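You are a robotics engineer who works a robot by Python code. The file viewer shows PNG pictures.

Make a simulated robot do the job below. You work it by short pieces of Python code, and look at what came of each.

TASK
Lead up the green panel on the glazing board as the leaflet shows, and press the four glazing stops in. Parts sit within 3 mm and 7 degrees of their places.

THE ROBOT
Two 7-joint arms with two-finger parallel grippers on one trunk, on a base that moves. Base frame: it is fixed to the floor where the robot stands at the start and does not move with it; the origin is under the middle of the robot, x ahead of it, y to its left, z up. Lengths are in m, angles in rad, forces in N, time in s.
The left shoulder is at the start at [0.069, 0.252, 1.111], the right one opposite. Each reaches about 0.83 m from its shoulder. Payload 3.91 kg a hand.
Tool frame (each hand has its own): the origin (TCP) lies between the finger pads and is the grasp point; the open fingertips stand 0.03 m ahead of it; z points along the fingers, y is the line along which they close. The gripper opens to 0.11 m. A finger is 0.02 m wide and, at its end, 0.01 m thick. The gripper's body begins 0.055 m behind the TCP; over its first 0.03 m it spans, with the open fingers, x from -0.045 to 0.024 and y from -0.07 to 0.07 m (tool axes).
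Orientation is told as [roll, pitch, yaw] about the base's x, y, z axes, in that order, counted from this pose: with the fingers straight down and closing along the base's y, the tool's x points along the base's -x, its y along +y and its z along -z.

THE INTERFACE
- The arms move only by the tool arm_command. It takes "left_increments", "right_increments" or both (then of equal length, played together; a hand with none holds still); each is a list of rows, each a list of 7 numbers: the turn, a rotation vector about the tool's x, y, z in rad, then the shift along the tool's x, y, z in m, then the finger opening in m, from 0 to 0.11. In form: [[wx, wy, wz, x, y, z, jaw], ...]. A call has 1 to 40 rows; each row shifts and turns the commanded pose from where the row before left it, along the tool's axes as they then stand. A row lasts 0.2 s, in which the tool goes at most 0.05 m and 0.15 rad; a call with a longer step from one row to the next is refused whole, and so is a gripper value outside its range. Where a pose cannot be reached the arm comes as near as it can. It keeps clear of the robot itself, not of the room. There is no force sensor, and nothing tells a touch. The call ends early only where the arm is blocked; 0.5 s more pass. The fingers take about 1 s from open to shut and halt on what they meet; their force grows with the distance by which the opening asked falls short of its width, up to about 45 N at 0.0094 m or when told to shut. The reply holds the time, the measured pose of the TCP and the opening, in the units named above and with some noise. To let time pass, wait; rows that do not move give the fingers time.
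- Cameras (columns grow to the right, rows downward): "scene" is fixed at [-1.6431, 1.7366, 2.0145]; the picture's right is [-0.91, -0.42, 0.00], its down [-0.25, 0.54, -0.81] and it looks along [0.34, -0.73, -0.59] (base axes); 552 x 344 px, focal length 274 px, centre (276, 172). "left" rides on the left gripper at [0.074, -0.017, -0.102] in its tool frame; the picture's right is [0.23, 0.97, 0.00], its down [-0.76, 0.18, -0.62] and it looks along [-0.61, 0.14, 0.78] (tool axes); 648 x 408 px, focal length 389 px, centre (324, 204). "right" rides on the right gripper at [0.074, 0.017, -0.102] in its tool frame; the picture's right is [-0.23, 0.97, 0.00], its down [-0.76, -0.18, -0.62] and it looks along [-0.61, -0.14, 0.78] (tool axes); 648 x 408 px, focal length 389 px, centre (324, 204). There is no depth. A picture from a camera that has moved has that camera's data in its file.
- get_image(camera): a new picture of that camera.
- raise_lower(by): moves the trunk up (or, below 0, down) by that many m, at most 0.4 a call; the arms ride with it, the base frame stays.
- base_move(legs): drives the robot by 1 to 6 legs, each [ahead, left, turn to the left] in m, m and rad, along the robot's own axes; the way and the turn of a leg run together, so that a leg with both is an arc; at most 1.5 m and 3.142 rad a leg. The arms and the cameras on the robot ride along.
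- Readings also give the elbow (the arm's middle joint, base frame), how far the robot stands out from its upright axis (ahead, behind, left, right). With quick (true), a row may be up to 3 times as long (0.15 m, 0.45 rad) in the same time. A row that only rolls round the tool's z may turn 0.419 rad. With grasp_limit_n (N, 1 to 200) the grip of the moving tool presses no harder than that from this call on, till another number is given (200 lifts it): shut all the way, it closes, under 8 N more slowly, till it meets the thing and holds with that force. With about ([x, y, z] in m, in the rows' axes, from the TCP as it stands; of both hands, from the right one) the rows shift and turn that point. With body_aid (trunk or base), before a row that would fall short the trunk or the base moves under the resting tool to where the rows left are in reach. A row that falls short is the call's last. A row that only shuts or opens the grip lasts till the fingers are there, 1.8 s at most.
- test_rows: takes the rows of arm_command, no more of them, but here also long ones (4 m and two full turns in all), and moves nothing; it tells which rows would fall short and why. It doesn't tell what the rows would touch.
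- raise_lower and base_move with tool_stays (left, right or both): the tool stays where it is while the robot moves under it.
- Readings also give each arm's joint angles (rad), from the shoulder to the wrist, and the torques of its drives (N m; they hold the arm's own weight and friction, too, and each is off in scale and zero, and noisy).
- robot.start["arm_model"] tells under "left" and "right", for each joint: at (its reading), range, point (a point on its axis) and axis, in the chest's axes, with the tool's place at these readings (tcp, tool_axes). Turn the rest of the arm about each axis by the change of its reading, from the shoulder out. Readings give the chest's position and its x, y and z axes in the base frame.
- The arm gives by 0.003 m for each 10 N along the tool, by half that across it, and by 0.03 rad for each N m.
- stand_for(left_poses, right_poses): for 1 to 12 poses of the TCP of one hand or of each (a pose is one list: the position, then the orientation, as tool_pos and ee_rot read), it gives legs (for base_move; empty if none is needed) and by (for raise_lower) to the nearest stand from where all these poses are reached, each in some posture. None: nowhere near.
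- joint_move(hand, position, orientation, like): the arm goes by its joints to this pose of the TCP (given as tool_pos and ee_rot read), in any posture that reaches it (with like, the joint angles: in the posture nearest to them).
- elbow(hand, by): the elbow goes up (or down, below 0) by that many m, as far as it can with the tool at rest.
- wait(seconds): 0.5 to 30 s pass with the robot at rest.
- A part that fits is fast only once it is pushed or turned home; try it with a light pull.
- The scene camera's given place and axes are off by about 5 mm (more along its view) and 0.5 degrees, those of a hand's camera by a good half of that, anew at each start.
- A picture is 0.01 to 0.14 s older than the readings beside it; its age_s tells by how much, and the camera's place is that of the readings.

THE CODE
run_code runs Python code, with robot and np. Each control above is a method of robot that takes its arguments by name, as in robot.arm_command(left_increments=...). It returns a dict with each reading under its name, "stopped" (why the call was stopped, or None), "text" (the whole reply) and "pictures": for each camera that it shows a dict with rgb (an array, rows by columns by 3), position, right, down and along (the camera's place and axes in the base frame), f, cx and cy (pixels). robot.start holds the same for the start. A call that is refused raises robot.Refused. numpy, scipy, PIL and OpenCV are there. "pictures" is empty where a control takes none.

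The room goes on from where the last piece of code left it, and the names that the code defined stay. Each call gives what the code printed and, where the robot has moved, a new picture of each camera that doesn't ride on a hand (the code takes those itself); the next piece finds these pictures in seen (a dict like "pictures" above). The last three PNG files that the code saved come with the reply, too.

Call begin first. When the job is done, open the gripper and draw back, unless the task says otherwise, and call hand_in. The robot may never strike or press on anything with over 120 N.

Request:
begin()

```text
The code runs in /workdir/runs/start0.
t: 0.0
left_tool_pos: [0.3728, 0.4037, 1.1142]
left_ee_rot: [-0.001, 0.0, 0.002]
left_finger_gap: 0.1098
left_joint angles: [0.405, 1.96, 0.482, 2.023, 2.084, -1.709, 0.606]
left_joint torques: [7.1, 12.07, 5.26, -3.09, 0.05, -0.16, -0.06]
left_elbow: [0.1106, 0.5558, 1.2496]
right_tool_pos: [0.4313, 0.0297, 1.1946]
right_ee_rot: [0.0, -0.001, 0.0]
right_finger_gap: 0.1098
right_joint angles: [2.491, 0.058, -1.239, 1.367, -1.206, 1.977, -1.686]
right_joint torques: [11.9, 0.97, 9.47, -2.6, -0.09, -0.01, 0.39]
right_elbow: [0.3697, -0.242, 1.2539]
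trunk travel left (down, up): [-0.375, 0.139]
robot x, y, heading: [0.0033, -0.0002, 0.003]
stands out: [0.479, 0.3, 0.633, 0.318]
chest position: [0.0507, -0.0005, 1.1203]
chest axes: [[0.8749, 0.0, -0.4843], [0.0, 1.0, 0.0], [0.4843, 0.0, 0.8749]]
at 0 s; pictures: scene
```

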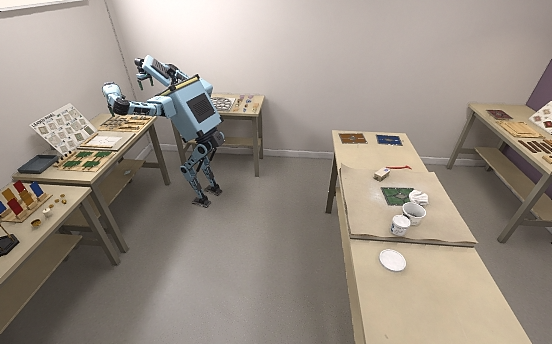

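```python
from PIL import Image
import json
def save(p,name,scale=1):
    im=Image.fromarray(np.asarray(p['rgb']).astype(np.uint8))
    if scale!=1: im=im.resize((int(im.width*scale),int(im.height*scale)),Image.LANCZOS)
    im.save(name)
for c in ['left','right']:
    r=robot.get_image(camera=c)
    print(r['text'])
    p=r['pictures'][c]
    print({k:v for k,v in p.items() if k!='rgb'})
    save(p,c+'.png',1.5)
p=robot.start['pictures']['scene']
im=Image.fromarray(p['rgb']).crop((0,50,240,260)).resize((1200,1050),Image.LANCZOS);im.save('s.png')
print(robot.start.keys())
print(robot.start['arm_model'])
```

```text
taken
{'position': array([0.2999, 0.3876, 1.2164]), 'right': array([-0.2289,  0.9734,  0.0016]), 'down': array([0.761 , 0.1779, 0.6238]), 'along': array([ 0.607 ,  0.1439, -0.7815]), 'f': 389.3, 'cx': 324.0, 'cy': 204.0, 'age_s': 0.072}
taken
{'position': array([0.3567, 0.0466, 1.2976]), 'right': array([ 2.281e-01,  9.736e-01, -4.000e-04]), 'down': array([ 0.7602, -0.1779,  0.6248]), 'along': array([ 0.6083, -0.1429, -0.7808]), 'f': 389.3, 'cx': 324.0, 'cy': 204.0, 'age_s': 0.078}
dict_keys(['stopped', 'text', 't', 'left_tool_pos', 'left_ee_rot', 'left_finger_gap', 'left_joint angles', 'left_joint torques', 'left_elbow', 'right_tool_pos', 'right_ee_rot', 'right_finger_gap', 'right_joint angles', 'right_joint torques', 'right_elbow', 'trunk travel left (down, up)', 'robot x, y, heading', 'stands out', 'chest position', 'chest axes', 'pictures', 'arm_model'])
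{'left': {'at': [0.40422, 1.96035, 0.48154, 2.02284, 2.08445, -1.70868, 0.60511], 'range': [[-1.15192, 2.96706], [-0.40143, 2.56563], [-2.56563, 2.56563], [0.03491, 2.51327], [-2.86234, 2.86234], [-2.00713, 2.00713], [-3.00197, 3.00197]], 'point': [[0.02, 0.182, 0.0], [0.02, 0.252, 0.0], [0.0051, 0.3444, 0.0349], [-0.0103, 0.5546, 0.1385], [0.0577, 0.522, 0.2083], [0.1928, 0.4045, 0.316], [0.2195, 0.4045, 0.2678]], 'axis': [[0.0, -1.0, 0.0], [0.9194, 0.0, 0.3932], [0.1494, -0.9251, -0.3492], [0.7482, 0.3366, -0.5717], [-0.6467, 0.5623, -0.5153], [-0.4965, -0.8232, -0.2752], [-0.4846, -0.0001, 0.8747]], 'slides': [False, False, False, False, False, False, False], 'tcp': [0.2849, 0.4045, 0.1498], 'tool_axes': [[-0.8747, -0.0014, -0.4846], [-0.0013, 1.0, -0.0006], [0.4846, 0.0001, -0.8747]]}, 'right': {'at': [2.49024, 0.05812, -1.23849, 1.36659, -1.20637, 1.97728, -1.68686], 'range': [[-1.15192, 2.96706], [-0.40143, 2.56563], [-2.56563, 2.56563], [0.03491, 2.51327], [-2.86234, 2.86234], [-2.00713, 2.00713], [-3.00197, 3.00197]], 'point': [[0.02, -0.182, 0.0], [0.02, -0.252, 0.0], [0.0804, -0.2578, 0.0793], [0.2146, -0.243, 0.2715], [0.2241, -0.1608, 0.3324], [0.2034, 0.0298, 0.4154], [0.2301, 0.0298, 0.3673]], 'axis': [[0.0, -1.0, 0.0], [0.7953, 0.0, -0.6063], [0.6052, -0.0581, 0.7939], [-0.7632, -0.3258, 0.558], [-0.0988, 0.9123, 0.3974], [-0.8687, 0.1158, -0.4817], [0.485, 0.0, -0.8745]], 'slides': [False, False, False, False, False, False, False], 'tcp': [0.2956, 0.0298, 0.2492], 'tool_axes': [[-0.8745, 0.0, -0.485], [0.0, 1.0, 0.0], [0.485, 0.0, -0.8745]]}}
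at 0 s; pictures: left.png, right.png, s.png
```

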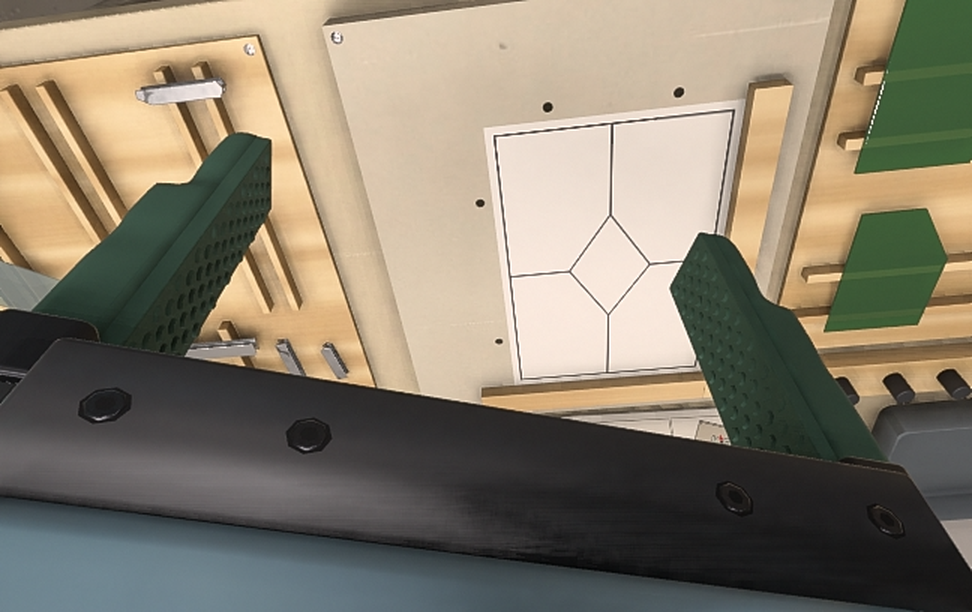

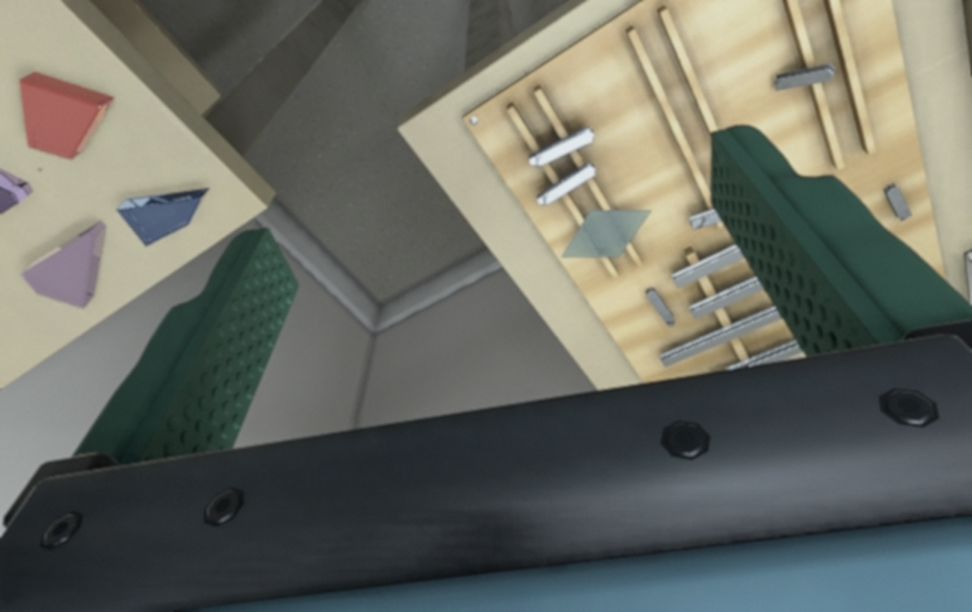

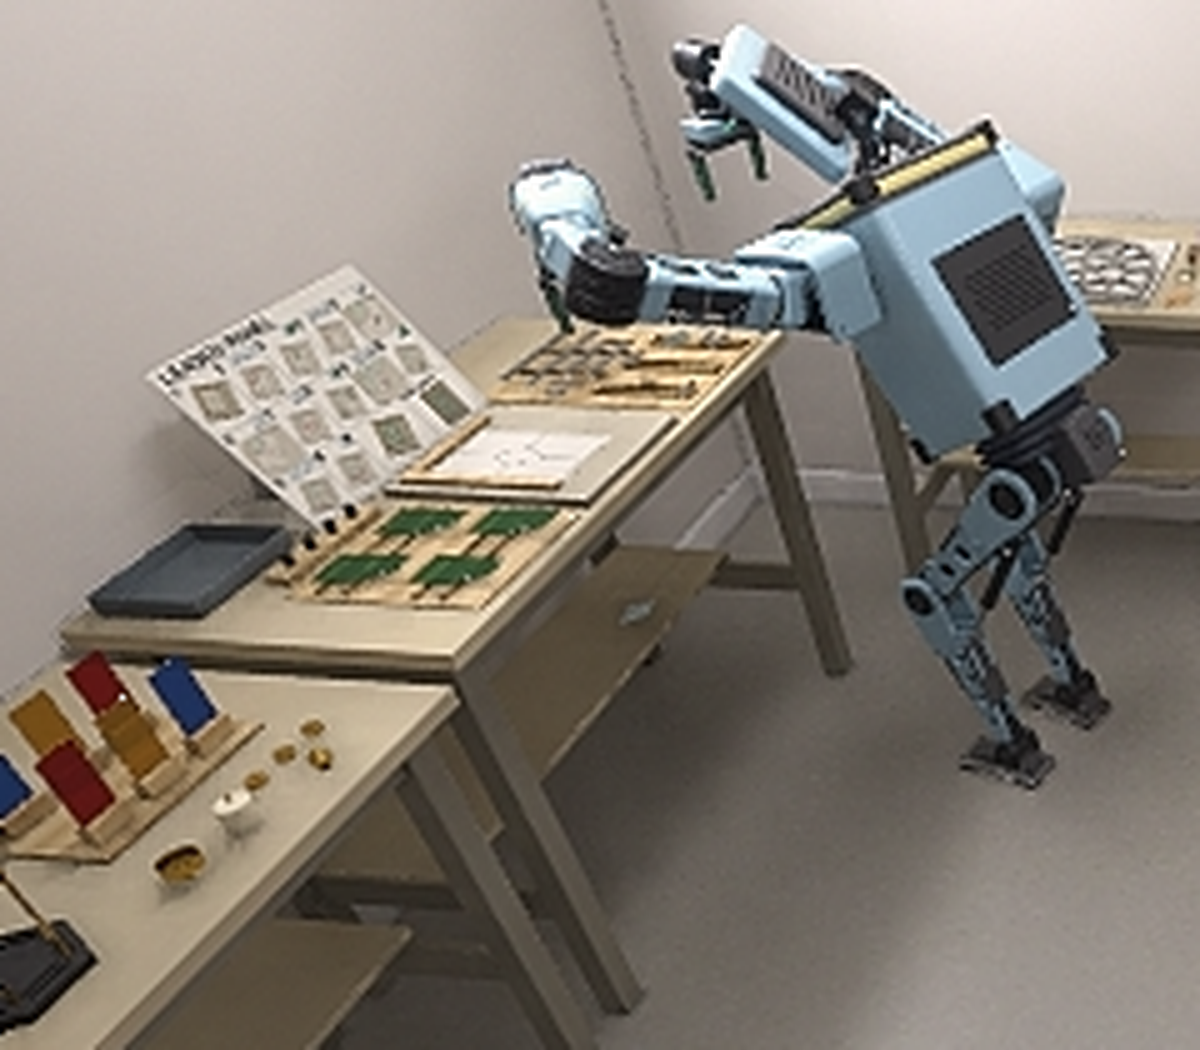

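```python
from scipy.spatial.transform import Rotation as Rot
import cv2, time
R0=np.diag([-1.,1,-1])
def RR(rpy): return Rot.from_euler('xyz',rpy).as_matrix()@R0
def rpy_of(R): return Rot.from_matrix(R@R0.T).as_euler('xyz')
def ray(p,u,v):
    d=np.array(p['along'])+np.array(p['right'])*(u-p['cx'])/p['f']+np.array(p['down'])*(v-p['cy'])/p['f']
    return np.array(p['position']),d/np.linalg.norm(d)
def onz(p,u,v,z):
    o,d=ray(p,u,v); return o+d*(z-o[2])/d[2]
def proj(p,X):
    X=np.asarray(X,float)-np.array(p['position'])
    z=X@np.array(p['along'])
    return np.stack([p['cx']+p['f']*(X@np.array(p['right']))/z,p['cy']+p['f']*(X@np.array(p['down']))/z],-1)
def tri(obs):
    A=np.zeros((3,3));b=np.zeros(3)
    for p,u,v in obs:
        o,d=ray(p,u,v);M=np.eye(3)-np.outer(d,d);A+=M;b+=M@o
    X=np.linalg.solve(A,b)
    return X,[np.round(proj(p,X)-[u,v],1) for p,u,v in obs]
S0=robot.start['pictures']['scene']
L0=robot.get_image(camera='left')['pictures']['left']
Rr0=robot.get_image(camera='right')['pictures']['right']
print({k:v for k,v in S0.items() if k!='rgb'})
# board corner near right
print(tri([(L0,326/1.5,25/1.5),(S0,678/5,50+415/5)]))
print(tri([(L0,180/1.5,92/1.5),(Rr0,805/1.5,75/1.5)]))
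for u,v in [(148,372),(353,266),(487,405),(320,528),(455,665),(783,335),(510,318),(65,635)]:
    print(u,v,[onz(S0,u/5,50+v/5,z).round(3) for z in (0.8,0.85,1.0,1.1)])
```

```text
{'position': array([-1.6431,  1.7366,  2.0145]), 'right': array([-0.9069, -0.4213,  0.    ]), 'down': array([-0.2495,  0.537 , -0.8058]), 'along': array([ 0.3395, -0.7308, -0.5921]), 'f': 274.2, 'cx': 276.0, 'cy': 172.0, 'age_s': 0.091}
(array([0.39524829, 0.31123867, 0.85792175]), [array([-8.5, -8.7]), array([-1.1,  0.2])])
(array([0.49722888, 0.23216684, 0.86508381]), [array([-2.2, 41.5]), array([ -3.7, -38.8])])
148 372 [array([1.574, 0.54 , 0.8  ]), array([1.441, 0.59 , 0.85 ]), array([1.044, 0.737, 1.   ]), array([0.779, 0.836, 1.1  ])]
353 266 [array([1.725, 0.024, 0.8  ]), array([1.587, 0.094, 0.85 ]), array([1.171, 0.306, 1.   ]), array([0.893, 0.447, 1.1  ])]
487 405 [array([0.848, 0.355, 0.8  ]), array([0.746, 0.411, 0.85 ]), array([0.438, 0.582, 1.   ]), array([0.233, 0.696, 1.1  ])]
320 528 [array([0.714, 0.76 , 0.8  ]), array([0.617, 0.801, 0.85 ]), array([0.326, 0.921, 1.   ]), array([0.132, 1.002, 1.1  ])]
455 665 [array([0.188, 0.91 , 0.8  ]), array([0.112, 0.944, 0.85 ]), array([-0.114,  1.046,  1.   ]), array([-0.264,  1.114,  1.1  ])]
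783 335 [array([ 0.57 , -0.112,  0.8  ]), array([ 0.479, -0.035,  0.85 ]), array([0.206, 0.193, 1.   ]), array([0.023, 0.345, 1.1  ])]
510 318 [array([1.153, 0.068, 0.8  ]), array([1.038, 0.136, 0.85 ]), array([0.693, 0.342, 1.   ]), array([0.462, 0.48 , 1.1  ])]
65 635 [array([0.768, 1.102, 0.8  ]), array([0.669, 1.128, 0.85 ]), array([0.371, 1.207, 1.   ]), array([0.173, 1.259, 1.1  ])]
at 0 s; pictures: none, as the robot has not moved
```

```python
ST={'r':robot.start}
JAW={'left':0.11,'right':0.11}
def upd(r):
    if 'left_tool_pos' in r: ST['r']=r
    if r.get('stopped'): print('STOPPED:',r['stopped'])
    return r
def pose(h):
    r=ST['r']; return np.array(r[h+'_tool_pos']),RR(r[h+'_ee_rot'])
def rows_between(p0,Ra,p1,Rb,jaw,step=0.04,astep=0.12):
    rv=Rot.from_matrix(Ra.T@Rb).as_rotvec()
    n=int(max(1,np.ceil(np.linalg.norm(p1-p0)/step-1e-9),np.ceil(np.linalg.norm(rv)/astep-1e-9)))
    rows=[];R=Ra.copy();dR=Rot.from_rotvec(rv/n).as_matrix()
    for i in range(n):
        rows.append([*(rv/n),*(R.T@((p1-p0)/n)),jaw]);R=R@dR
    return [[float(x) for x in r] for r in rows]
def goto(h,p=None,R=None,jaw=None,step=0.04,astep=0.12,test=False,**kw):
    p0,Ra=pose(h)
    p=p0 if p is None else np.array(p,float);R=Ra if R is None else R
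    j=JAW[h] if jaw is None else jaw
    rows=rows_between(p0,Ra,p,R,j,step,astep)
    if test: return robot.test_rows(**{h+'_increments':rows})['text']
    JAW[h]=j
    for i in range(0,len(rows),40):
        r=upd(robot.arm_command(**{h+'_increments':rows[i:i+40]},**kw))
    p2,R2=pose(h)
    print(h,'at',p2.round(4),np.round(r[h+'_ee_rot'],3),'err mm',((p2-p)*1000).round(1),'rot',Rot.from_matrix(R2@R.T).as_rotvec().round(3),'gap',r[h+'_finger_gap'])
    return r
def snap(c,name=None,scale=1.5,flip=True):
    p=robot.get_image(camera=c)['pictures'][c]
    if name:
        im=Image.fromarray(p['rgb'])
        if flip and c!='scene': im=im.rotate(180)
        im.resize((int(im.width*scale),int(im.height*scale)),Image.LANCZOS).save(name)
    return p
Rt=RR([0,-0.62,0.22])
print(goto('left',[0.57,0.55,1.15],Rt,test=True))
```

```text
every row is in reach
at 0 s; pictures: scene
```

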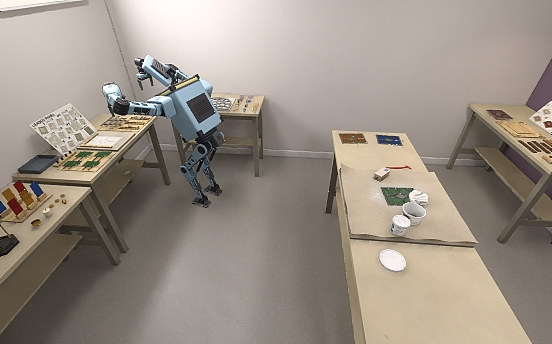

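```python
r=goto('left',[0.52,0.53,1.13],Rt)
print(r['text'])
p=snap('left','a.png',2)
```

```text
left at [0.5211 0.5306 1.1297] [ 0.005 -0.615  0.212] err mm [ 1.1  0.6 -0.3] rot [ 0.003  0.006 -0.005] gap 0.1098
t: 1.7
left_tool_pos: [0.5211, 0.5306, 1.1297]
left_ee_rot: [0.005, -0.615, 0.212]
left_finger_gap: 0.1098
left_joint angles: [0.307, 1.881, 0.457, 1.726, 1.613, -1.222, 0.531]
left_joint torques: [8.85, 13.83, 6.38, -1.53, -0.29, 0.35, 0.0]
left_elbow: [0.1196, 0.5644, 1.2182]
right_tool_pos: [0.4313, 0.0298, 1.1946]
right_ee_rot: [0.0, -0.002, 0.0]
right_finger_gap: 0.1098
right_joint angles: [2.491, 0.058, -1.239, 1.367, -1.206, 1.977, -1.686]
right_joint torques: [11.7, 1.19, 9.29, -2.77, 0.02, -0.02, 0.42]
right_elbow: [0.3697, -0.242, 1.2539]
left joints allow a turn about the tool's z of: [3.491, -2.443]
trunk travel left (down, up): [-0.375, 0.139]
robot x, y, heading: [0.0033, -0.0002, 0.003]
stands out: [0.558, 0.3, 0.635, 0.318]
chest position: [0.0506, -0.0004, 1.1203]
chest axes: [[0.8749, 0.0, -0.4843], [0.0, 1.0, -0.0001], [0.4843, 0.0001, 0.8749]]
at 2 s; pictures: scene, a.png
```

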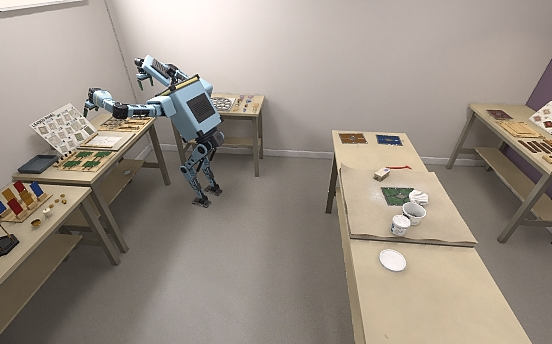

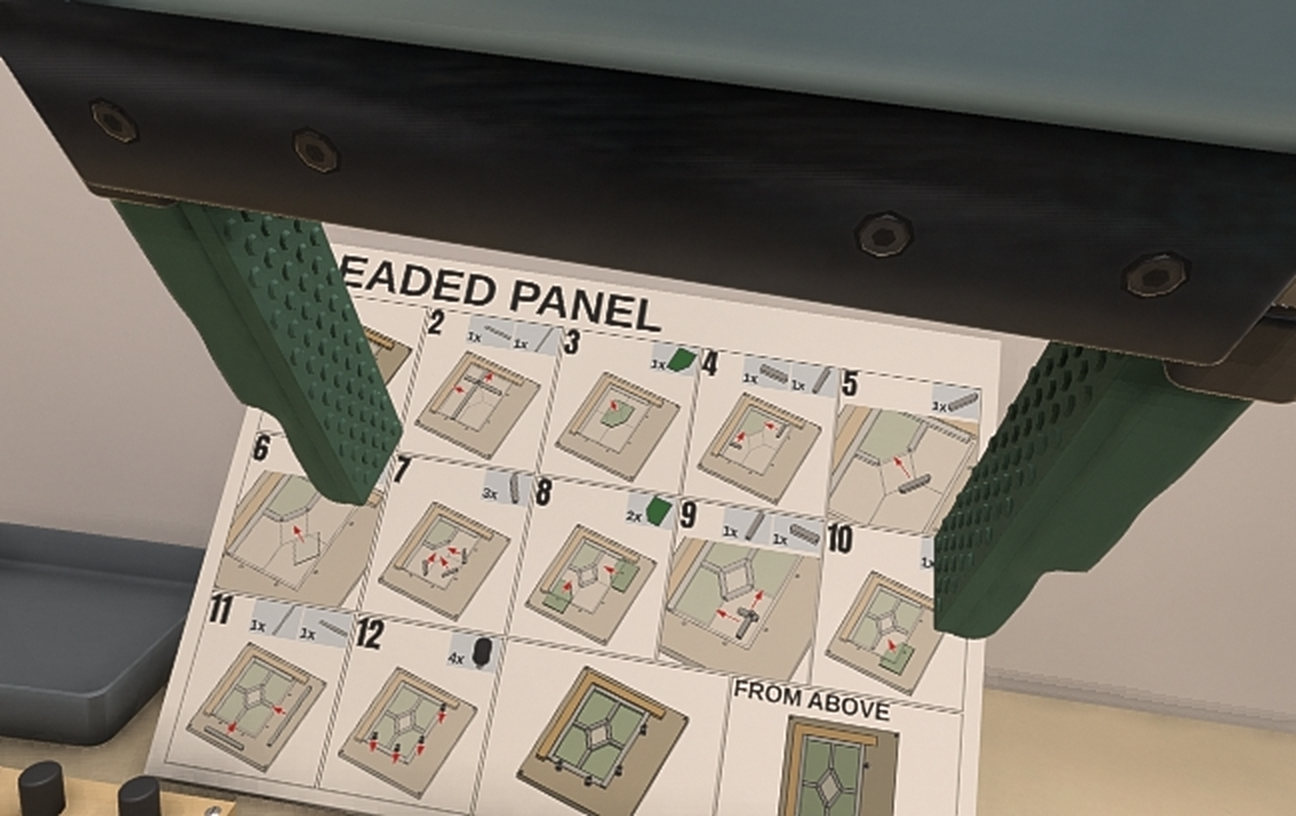

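```python
PA=p
def unf(u,v,s): return 648-u/s,408-v/s   # continuous coords
r=goto('left',[0.55,0.60,1.06],RR([0,-0.55,0.25]))
PB=snap('left','a.png',2)
```

```text
left at [0.5501 0.5992 1.0615] [-0.004 -0.557  0.254] err mm [ 0.1 -0.8  1.5] rot [-0.002 -0.008  0.002] gap 0.1098
at 3 s; pictures: scene, a.png
```

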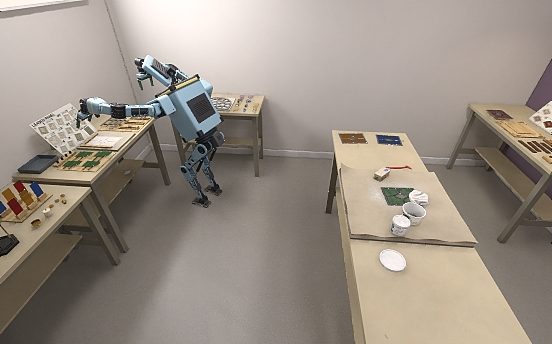

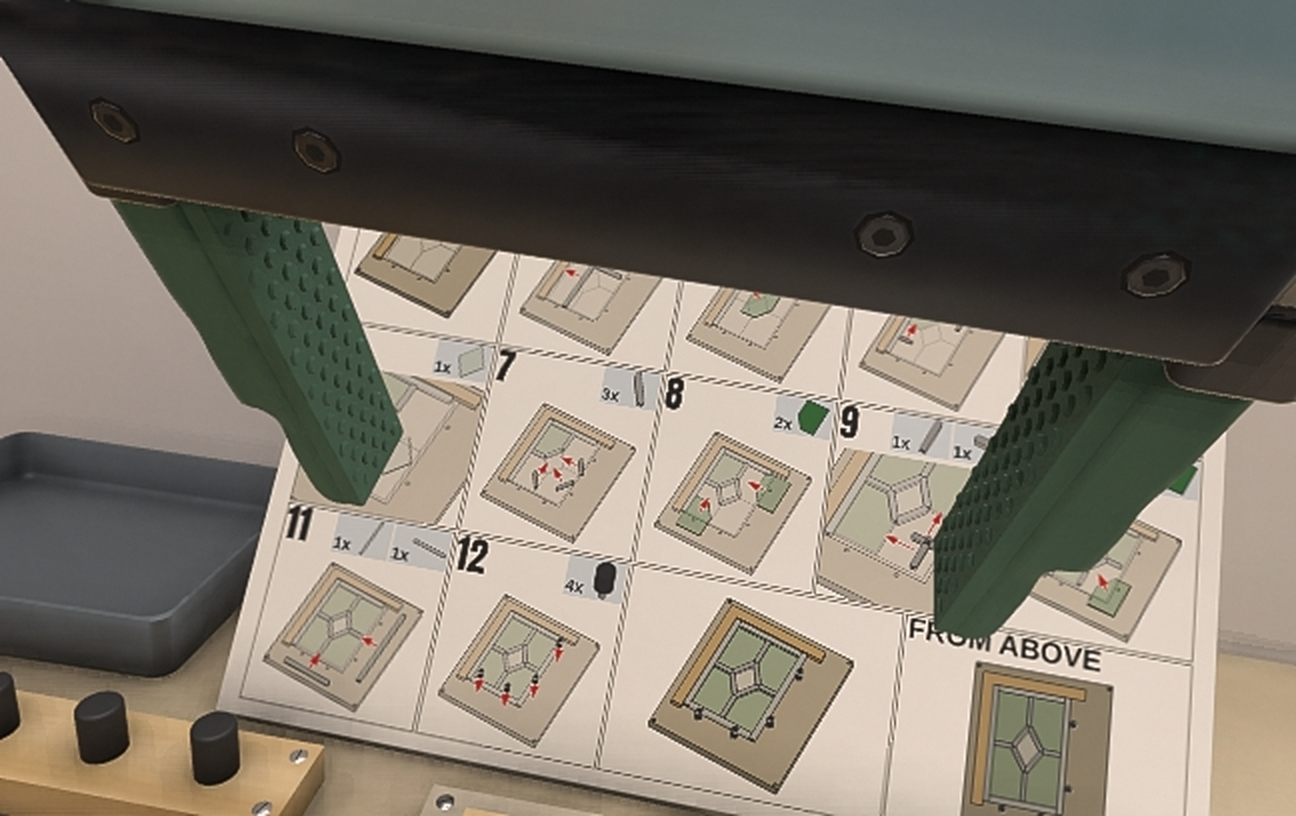

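```python
pts=[((221,607),(299,521)),((403,469),(507,365)),((543,492),(674,394)),((688,514),(849,422)),((482,651),(604,578)),((588,667),(729,599)),((790,716),(977,662)),((898,733),(1113,686)),((149,766),(218,712)),((488,458),(609,354)),((777,502),(957,409))]
LP=[]
for a,b in pts:
    X,e=tri([(PA,*unf(*a,2)),(PB,*unf(*b,2))]);LP.append(X);print(X.round(4),e)
LP=np.array(LP);c=LP.mean(0);U,S_,Vt=np.linalg.svd(LP-c);nl=Vt[2]*np.sign(Vt[2][2]);print(c,nl,S_,np.degrees(np.arctan2(-nl[1],-nl[0])))
```

```text
[0.6658 0.8109 0.9219] [array([-0.1, -0.1]), array([0.2, 0.1])]
[0.7354 0.7522 0.995 ] [array([-0.2, -0.2]), array([0.3, 0.3])]
[0.7599 0.6766 0.9942] [array([-0.2, -0.3]), array([0.3, 0.5])]
[0.7872 0.6005 0.9935] [array([-0.1, -0.3]), array([0.2, 0.4])]
[0.7135 0.6788 0.9184] [array([ 0. , -0.1]), array([0.1, 0.2])]
[0.7361 0.627  0.9156] [array([0., 0.]), array([0., 0.])]
[0.7635 0.5222 0.911 ] [array([ 0., -0.]), array([0., 0.])]
[0.7788 0.4692 0.913 ] [array([-0. , -0.2]), array([0. , 0.2])]
[0.5943 0.7714 0.8898] [array([ 1.5, -2.6]), array([-1.6,  3.1])]
[0.7539 0.7094 1.0072] [array([-0.4, -0.5]), array([0.5, 0.7])]
[0.811  0.5579 1.0048] [array([-0.1, -0.3]), array([0.2, 0.4])]
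[0.73630944 0.65237863 0.95129884] [-0.71442039 -0.30843086  0.62807159] [0.37364904 0.1851629  0.03904864] 23.350910278929046
at 3 s; pictures: none, as the robot has not moved
```

```python
LP2=np.delete(LP,8,0);cl=LP2.mean(0);U,S_,Vt=np.linalg.svd(LP2-cl);nl=Vt[2]*np.sign(Vt[2][2]);print(cl,nl,S_,np.degrees(np.arctan2(-nl[1],-nl[0])))
lr=np.cross([0,0,1],nl);lr/=np.linalg.norm(lr);lu=np.cross(nl,lr)
print(lr,lu, ((LP-cl)@np.array([lr,lu]).T).round(3))
CAMT={'left':np.array([0.074,-0.017,-0.102]),'right':np.array([0.074,0.017,-0.102])}
def camaxes(h):
    p=robot.get_image(camera=h)['pictures'][h];pp,R=pose(h)
    return R.T@np.array([p['right'],p['down'],p['along']]).T
CAMR={h:camaxes(h) for h in ['left','right']}
print(CAMR)
def viewpos(h,X,R,dist,u=324,v=100):
    d=CAMR[h]@np.array([(u-324)/389.3,(v-204)/389.3,1]);d/=np.linalg.norm(d)
    return np.array(X)-R@(CAMT[h]+d*dist)
def rect(p,o,ex,ey,x0,x1,y0,y1,res):
    xs=np.arange(x0,x1,res)+res/2;ys=np.arange(y1,y0,-res)-res/2
    X=o+xs[None,:,None]*ex+ys[:,None,None]*ey
    uv=proj(p,X).astype(np.float32)-0.5
    return cv2.remap(np.ascontiguousarray(p['rgb']),uv[...,0],uv[...,1],cv2.INTER_CUBIC)
Rt=RR([0,-0.6,0.25])
def clear(pp,R):
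    pts=[[x,y,z] for x,y,z in [(0.01,.07,.03),(0.01,-.07,.03),(-0.01,.07,.03),(-0.01,-.07,.03),(-.045,.07,-.055),(-.045,-.07,-.055)]]
    W=pp+np.array(pts)@R.T
    return ((W-cl)@nl).min().round(3),W[:,2].min().round(3)
for a,b in [(-0.13,0.1),(0,0.1),(0.13,0.1),(-0.13,0),(0.13,-0.07)]:
    X=cl+a*lr+b*lu;pp=viewpos('left',X,Rt,0.215);print(pp.round(3),clear(pp,Rt),goto('left',pp,Rt,test=True))
```

```text
[0.75050766 0.64047898 0.95745066] [-0.81435579 -0.28751201  0.50414432] [0.33280341 0.1506398  0.0076994 ] 19.44581029800843
[ 0.33291517 -0.94295678  0.        ] [0.4753863  0.16783729 0.86361942] [[-0.189 -0.042]
 [-0.11   0.044]
 [-0.031  0.042]
 [ 0.05   0.042]
 [-0.048 -0.045]
 [ 0.008 -0.045]
 [ 0.116 -0.054]
 [ 0.171 -0.054]
 [-0.175 -0.111]
 [-0.064  0.056]
 [ 0.098  0.056]]
{'left': array([[ 2.27162939e-01, -7.61791173e-01, -6.06649669e-01],
       [ 9.73826530e-01,  1.78056256e-01,  1.41175784e-01],
       [ 4.77850233e-04, -6.22839320e-01,  7.82270738e-01]]), 'right': array([[-2.28099344e-01, -7.61248679e-01, -6.07037584e-01],
       [ 9.73600000e-01, -1.78100000e-01, -1.42700000e-01],
       [ 5.56199496e-04, -6.23578751e-01,  7.81815638e-01]])}
[0.696 0.762 1.117] (np.float64(0.053), np.float64(1.086)) left hand would fall short: row 4, 5, 6 (row 4: the arm is stretched; short by 0.016 m and 0.0 rad; no clear posture reaches the last pose from here; it does with the base 0.141 m ahead and 0.141 to the left; with body_aid the robot looks for a place from which the rows are in reach)
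[0.739 0.64  1.117] (np.float64(0.053), np.float64(1.086)) left hand would fall short: row 5, 6 (row 5: the arm is stretched; short by 0.02 m and 0.0 rad; no clear posture reaches the last pose from here; it does with the base 0.071 m ahead and 0.071 to the left; with body_aid the robot looks for a place from which the rows are in reach)
[0.782 0.517 1.117] (np.float64(0.053), np.float64(1.086)) left hand would fall short: row 6, 7 (row 6: joint 2 at its end (1 is at the shoulder); short by 0.011 m and 0.0 rad; no clear posture reaches the last pose from here; it does with the base 0.1 m ahead and 0.0 to the left; it does with the tool turned by [0.122, -0.506, 0.0] rad about the base axes; with body_aid the robot looks for a place from which the rows are in reach)
[0.648 0.745 1.03 ] (np.float64(0.053), np.float64(1.0)) left hand would fall short: row 5 (row 5: the arm is stretched; short by 0.03 m and 0.0 rad; no clear posture reaches the last pose from here; it does with the base 0.071 m ahead and 0.071 to the left; with body_aid the robot looks for a place from which the rows are in reach)
[0.701 0.489 0.97 ] (np.float64(0.053), np.float64(0.94)) every row is in reach
at 3 s; pictures: scene
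```

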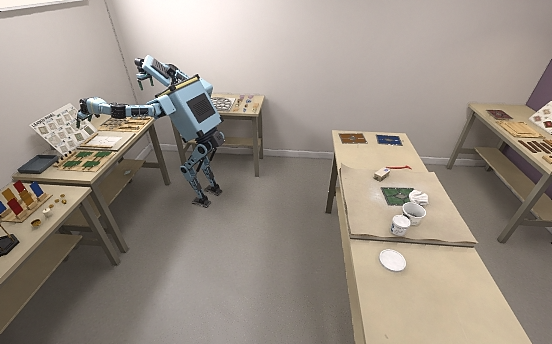

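```python
print(goto('right',[0.36,-0.28,1.15],RR([0,0,0]),test=True))
goto('left',[0.45,0.42,1.12],RR([0,-0.4,0.0]))
goto('right',[0.36,-0.28,1.15],RR([0,0,0]))
r=upd(robot.base_move(legs=[[0.085,0.138,0.337]]))
print(r['text'])
```

```text
every row is in reach
left at [0.4492 0.4188 1.1192] [ 0.007 -0.399  0.001] err mm [-0.8 -1.2 -0.8] rot [0.006 0.001 0.004] gap 0.1098
right at [ 0.3594 -0.2798  1.1508] [ 0.    -0.001  0.   ] err mm [-0.6  0.2  0.8] rot [ 0.    -0.001  0.   ] gap 0.1098
t: 9.1
left_tool_pos: [0.346, 0.6958, 1.1192]
left_ee_rot: [0.0, -0.397, 0.344]
left_finger_gap: 0.1098
left_joint angles: [0.368, 1.899, 0.513, 2.005, 1.806, -1.415, 0.585]
left_joint torques: [6.99, 12.65, 5.53, -3.01, -0.14, 0.2, -0.12]
left_elbow: [-0.0175, 0.7181, 1.2269]
right_tool_pos: [0.4911, 0.0057, 1.1499]
right_ee_rot: [-0.001, 0.0, 0.338]
right_finger_gap: 0.1098
right_joint angles: [2.532, 1.052, -1.314, 2.1, -1.005, 1.988, -1.941]
right_joint torques: [8.12, -5.08, 8.06, -3.96, 0.0, -0.03, 0.31]
right_elbow: [0.4581, -0.2674, 1.2008]
trunk travel left (down, up): [-0.375, 0.139]
robot x, y, heading: [0.062, 0.1471, 0.339]
stands out: [0.471, 0.299, 0.639, 0.597]
chest position: [0.109, 0.168, 1.1203]
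chest axes: [[0.8251, 0.2908, -0.4843], [-0.3327, 0.943, -0.0005], [0.4566, 0.1615, 0.8749]]
at 9 s; pictures: scene
```

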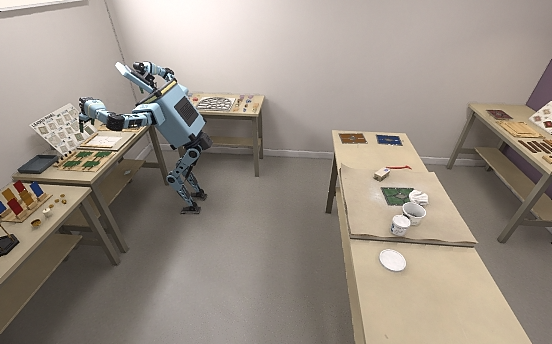

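```python
views=[(-0.14,0.12),(-0.02,0.12),(0.12,0.12),(0.12,0.03),(-0.02,0.03),(-0.14,0.03),(-0.11,-0.055),(0.1,-0.055)]
for a,b in views:
    X=cl+a*lr+b*lu;pp=viewpos('left',X,Rt,0.215);print(pp.round(3),clear(pp,Rt),goto('left',pp,Rt,test=True))
```

```text
[0.702 0.775 1.134] (np.float64(0.053), np.float64(1.104)) left hand would fall short: row 9, 10 (row 9: joint 2 at its end (1 is at the shoulder); short by 0.032 m and 0.017 rad; no clear posture reaches the last pose from here; it does with the base 0.1 m ahead and 0.0 to the left; with body_aid the robot looks for a place from which the rows are in reach)
[0.742 0.662 1.134] (np.float64(0.053), np.float64(1.104)) left hand would fall short: row 8, 9, 10 (row 8: joint 2 at its end (1 is at the shoulder); short by 0.018 m and 0.017 rad; no clear posture reaches the last pose from here; it does with the base 0.1 m ahead and 0.0 to the left; it does with the tool turned by [0.122, -0.506, 0.0] rad about the base axes; with body_aid the robot looks for a place from which the rows are in reach)
[0.788 0.53  1.134] (np.float64(0.053), np.float64(1.104)) left hand would fall short: row 8, 9, 10, 11, 12 (row 8: joint 2 at its end (1 is at the shoulder); short by 0.015 m and 0.0 rad; no clear posture reaches the last pose from here; it does with the base 0.1 m ahead and 0.0 to the left; it does with the tool turned by [0.122, -0.506, 0.0] rad about the base axes; with body_aid the robot looks for a place from which the rows are in reach)
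[0.746 0.515 1.056] (np.float64(0.053), np.float64(1.026)) left hand would fall short: row 9, 10, 11, 12 (row 9: joint 2 at its end (1 is at the shoulder); short by 0.012 m and 0.0 rad; another posture of the arm reaches the last pose; with body_aid the robot looks for a place from which the rows are in reach)
[0.699 0.647 1.056] (np.float64(0.053), np.float64(1.026)) left hand would fall short: row 10 (row 10: joint 2 at its end (1 is at the shoulder); short by 0.034 m and 0.017 rad; another posture of the arm reaches the last pose; with body_aid the robot looks for a place from which the rows are in reach)
[0.659 0.76  1.056] (np.float64(0.053), np.float64(1.026)) every row is in reach
[0.629 0.717 0.983] (np.float64(0.053), np.float64(0.953)) every row is in reach
[0.698 0.519 0.983] (np.float64(0.053), np.float64(0.953)) left hand would fall short: row 10, 11 (row 10: joint 2 at its end (1 is at the shoulder); short by 0.03 m and 0.017 rad; another posture of the arm reaches the last pose; with body_aid the robot looks for a place from which the rows are in reach)
at 9 s; pictures: scene
```

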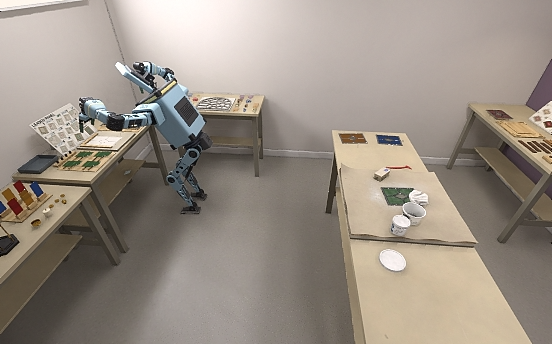

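```python
from scipy.optimize import least_squares
AM=robot.start['arm_model']
def chest():
    r=ST['r'];return np.array(r['chest position']),np.array(r['chest axes']).T
def rodr(a,t):
    K=np.array([[0,-a[2],a[1]],[a[2],0,-a[0]],[-a[1],a[0],0]]);return np.eye(3)+np.sin(t)*K+(1-np.cos(t))*K@K
def fk(h,q,ch=None,full=False):
    m=AM[h];R=np.eye(3);t=np.zeros(3);pts=[]
    for i in range(7):
        a=np.array(m['axis'][i]);a/=np.linalg.norm(a);p=np.array(m['point'][i]);pts.append(R@p+t)
        Ri=rodr(a,q[i]-m['at'][i]);t=R@(p-Ri@p)+t;R=R@Ri
    c,C=ch or chest()
    P=c+C@(R@np.array(m['tcp'])+t);Rr=C@R@np.array(m['tool_axes']).T
    if full: return P,Rr,np.array([c+C@x for x in pts])
    return P,Rr
print(fk('left',ST['r']['left_joint angles']),pose('left'))
def ik(h,P,R,q0,ch=None,w=0.003):
    rg=np.array(AM[h]['range']);mid=rg.mean(1);hw=(rg[:,1]-rg[:,0])/2
    def f(q):
        p,Rr=fk(h,q,ch);return np.r_[(p-P)*3,Rot.from_matrix(Rr@R.T).as_rotvec(),w*((q-mid)/hw)**3]
    s=least_squares(f,np.clip(q0,rg[:,0]+1e-3,rg[:,1]-1e-3),bounds=(rg[:,0],rg[:,1]),max_nfev=60)
    return s.x,np.linalg.norm(s.fun[:6]),np.min(np.minimum(s.x-rg[:,0],rg[:,1]-s.x))
def iks(h,P,R,n=12,ch=None):
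    rg=np.array(AM[h]['range']);out=[]
    for i in range(n):
        q,e,m=ik(h,P,R,np.random.uniform(rg[:,0],rg[:,1]),ch)
        if e<0.003 and not any(np.abs(q-o[0]).max()<0.3 for o in out): out.append((q,m))
    return out
np.set_printoptions(suppress=True,precision=4,linewidth=160)
for P,R in [([0.742,0.662,1.134],Rt),([0.52,0.5,0.88],RR([0,0,0.34])),([0.45,0.75,0.88],RR([0,0,0.34])),([0.65,0.2,0.88],RR([0,0,0.34]))]:
    print(P)
    for q,m in iks('left',np.array(P),R): print('  ',q.round(2),round(m,2),fk('left',q,full=True)[2][3].round(2))
```

```text
(array([0.34550045, 0.69702874, 1.11838953]), array([[-0.86818565, -0.33732227,  0.36385988],
       [-0.31052651,  0.94135727,  0.13150276],
       [-0.38694769,  0.00114899, -0.92206526]])) (array([0.346 , 0.6958, 1.1192]), array([[-8.68194865e-01, -3.37255433e-01,  3.64000617e-01],
       [-3.11025426e-01,  9.41413179e-01,  1.30400964e-01],
       [-3.86653411e-01,  1.38777878e-17, -9.22225103e-01]]))
[0.742, 0.662, 1.134]
[0.52, 0.5, 0.88]
   [ 1.96  0.61 -1.53  1.61  1.48 -1.55  1.  ] 0.46 [0.26 0.66 1.08]
   [-0.91  2.57  1.23  1.61  1.69 -1.31  0.99] 0.0 [0.27 0.66 1.15]
   [ 2.08  0.6  -1.7   1.61 -1.57  1.45 -2.14] 0.56 [0.26 0.66 1.11]
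[0.45, 0.75, 0.88]
   [-0.68  2.24  0.81  1.38  1.91 -1.19  0.32] 0.33 [0.16 0.72 1.17]
   [ 2.01 -0.31  1.59  1.38  1.63  1.52  2.07] 0.09 [0.37 0.45 1.09]
   [ 1.69 -0.23  1.08  1.38  2.04  1.85  2.16] 0.16 [0.35 0.47 1.  ]
   [ 1.78 -0.27  1.24  1.38 -1.24 -1.75 -1.03] 0.13 [0.36 0.46 1.02]
   [-0.72  2.22  0.88  1.38 -1.27  1.22 -2.81] 0.19 [0.16 0.72 1.17]
   [ 2.12  1.   -1.77  1.38  1.63 -1.42  0.37] 0.59 [0.15 0.73 1.11]
   [ 2.2  -0.28  1.88  1.38 -1.74 -1.32 -1.06] 0.12 [0.37 0.46 1.14]
[0.65, 0.2, 0.88]
at 9 s; pictures: none, as the robot has not moved
```

```python
TH=0.3395
nv=np.array([np.cos(TH),np.sin(TH),0]);tv=np.array([-np.sin(TH),np.cos(TH),0]);zv=np.array([0,0,1.])
def W(n,t,z): return n*nv+t*tv+z*zv
def T(X): X=np.asarray(X);return np.stack([X@nv,X@tv,X@zv],-1)
from PIL import ImageDraw
s=snap('scene')
im=Image.fromarray(s['rgb']).crop((60,50,240,260)).resize((1080,1260),Image.LANCZOS);d=ImageDraw.Draw(im)
def dl(a,b,col):
    u=(proj(s,np.array([a,b]))-[60,50])*6;d.line([tuple(u[0]),tuple(u[1])],fill=col,width=1)
b=T([0.062,0.1471,0]);print(b)
for dn in (0,0.1,0.2,0.3):
    dl(W(b[0]+dn,b[1]+0.1,0),W(b[0]+dn,b[1]+0.1,0.85),'red')
    dl(W(b[0]+dn,b[1]-0.3,0),W(b[0]+dn,b[1]+0.6,0),'blue')
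dl(W(0.43,-0.2,0.85),W(0.43,0.85,0.85),'green')
im.save('a.png')
```

```text
[0.1074 0.1181 0.    ]
at 9 s; pictures: a.png
```

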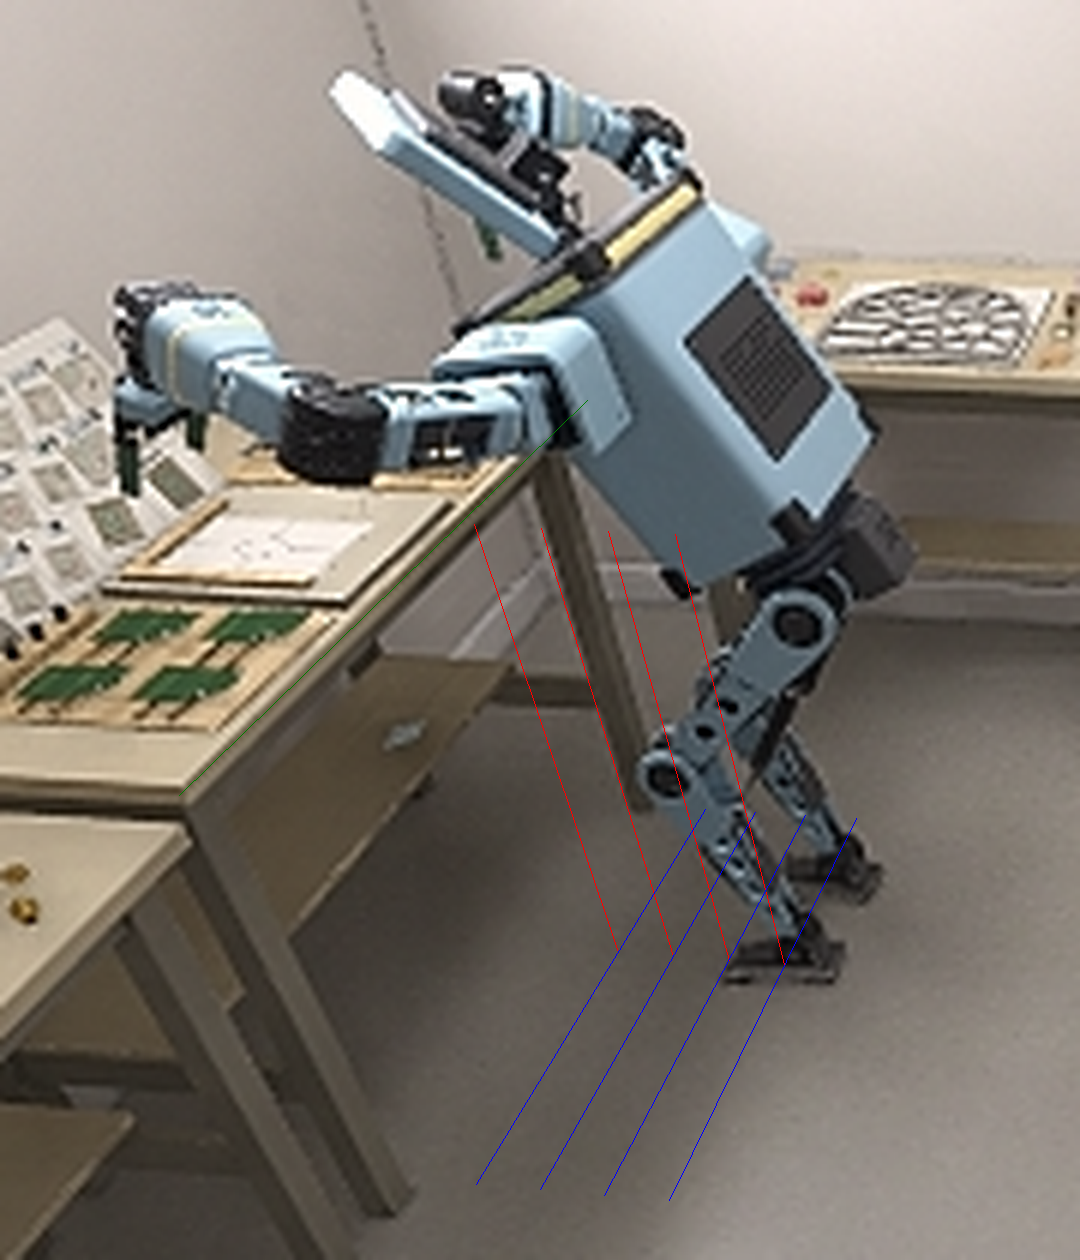

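```python
r=upd(robot.base_move(legs=[[0.12,0,0]]))
print(r['robot x, y, heading'],T(pose('left')[0]))
for a,b in views:
    X=cl+a*lr+b*lu;pp=viewpos('left',X,Rt,0.215);print(pp.round(3),goto('left',pp,Rt,test=True)[:150])
P=W(0.6,0.45,1.12)
for q,m in iks('left',P,Rt,20): print('  ',q.round(2),round(m,2),T(fk('left',q,full=True)[2][3]).round(2))
```

```text
[0.1694, 0.1925, 0.339] [0.6759 0.5405 1.12  ]
[0.702 0.775 1.134] every row is in reach
[0.742 0.662 1.134] every row is in reach
[0.788 0.53  1.134] left hand would fall short: row 9, 10 (row 9: joint 2 at its end (1 is at the shoulder); short by 0.039 m and 0.017 rad; another posture of the arm re
[0.746 0.515 1.056] left hand would fall short: row 10 (row 10: joint 2 at its end (1 is at the shoulder); short by 0.037 m and 0.017 rad; another posture of the arm reac
[0.699 0.647 1.056] every row is in reach
[0.659 0.76  1.056] every row is in reach
[0.629 0.717 0.983] every row is in reach
[0.698 0.519 0.983] every row is in reach
   [ 2.12  1.44 -0.88  2.46 -1.48  1.67 -2.21] 0.06 [0.36 0.7  1.13]
   [ 0.83  1.91  0.24  2.46  1.78 -1.25  0.87] 0.06 [0.28 0.68 1.23]
   [ 2.12  1.44 -0.88  2.46  1.66 -1.67  0.93] 0.06 [0.36 0.7  1.13]
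   [ 0.78  1.86  0.31  2.46 -1.38  1.3  -2.26] 0.06 [0.29 0.69 1.22]
at 11 s; pictures: scene
```

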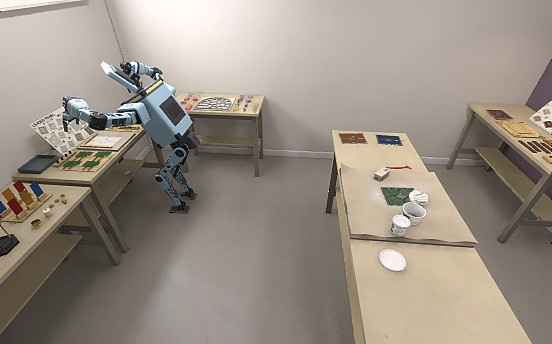

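```python
r=upd(robot.elbow(hand='left',by=-0.1));print(r['left_joint angles'],r['left_elbow'])
LV=[]
for a,b in views:
    X=cl+a*lr+b*lu;pp=viewpos('left',X,Rt,0.215)
    t=goto('left',pp,Rt,test=True)
    if 'every row' not in t: print(t);continue
    r=goto('left',pp,Rt);print(r['left_joint angles'])
    LV.append(snap('left'))
def sv(a,name,s=1):
    im=Image.fromarray(a)
    if s!=1: im=im.resize((int(im.width*s),int(im.height*s)),Image.LANCZOS)
    im.save(name)
def crop(p,u0,v0,u1,v1,s):
    # flipped-picture coords
    im=Image.fromarray(p['rgb']).rotate(180).crop((u0,v0,u1,v1));return np.array(im.resize((int(im.width*s),int(im.height*s)),Image.LANCZOS))
for i in range(3): sv(crop(LV[i],130,120,560,408,3.2),f'v{i}.png')
```

```text
[-0.913, 1.775, 2.012, 2.004, 1.604, -1.772, 0.632] [0.1322, 0.7808, 1.138]
left at [0.7017 0.7749 1.1347] [ 0.002 -0.594  0.25 ] err mm [-0.1 -0.1  0.7] rot [0.    0.006 0.001] gap 0.1098
[-0.836, 2.346, 1.766, 1.183, 1.407, -1.398, 0.297]
left at [0.7425 0.6596 1.1352] [-0.001 -0.606  0.255] err mm [ 0.8 -2.2  1.2] rot [ 0.001 -0.006  0.004] gap 0.1098
[-0.789, 2.503, 1.672, 1.295, 1.384, -1.379, 0.585]
left hand would fall short: row 2, 3, 4 (row 2: joint 2 at its end (1 is at the shoulder); short by 0.036 m and 0.0 rad; another posture of the arm reaches the last pose; with body_aid the robot looks for a place from which the rows are in reach)
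left hand would fall short: row 3, 4, 5 (row 3: joint 2 at its end (1 is at the shoulder); short by 0.005 m and 0.0 rad; another posture of the arm reaches the last pose; with body_aid the robot looks for a place from which the rows are in reach)
left at [0.6977 0.6489 1.0559] [-0.006 -0.6    0.248] err mm [-1.2  2.2 -0.4] rot [-0.005 -0.001 -0.005] gap 0.1098
[-0.822, 2.33, 1.557, 1.63, 1.337, -1.271, 0.77]
left at [0.6599 0.7597 1.0571] [ 0.003 -0.599  0.25 ] err mm [ 0.9 -0.2  0.8] rot [0.002 0.002 0.002] gap 0.1098
[-0.799, 2.142, 1.536, 1.536, 1.433, -1.22, 0.482]
left at [0.6267 0.717  0.9818] [ 0.004 -0.601  0.248] err mm [-1.8 -0.3 -1.1] rot [ 0.003 -0.     0.   ] gap 0.1098
[-0.897, 2.049, 1.415, 1.815, 1.258, -1.082, 0.731]
left at [0.6995 0.5192 0.9851] [-0.001 -0.602  0.248] err mm [ 1.  -0.1  2.2] rot [-0.    -0.002 -0.003] gap 0.1098
[-0.846, 2.543, 1.363, 1.803, 1.168, -1.201, 1.223]
at 22 s; pictures: scene, v0.png, v1.png, v2.png
```

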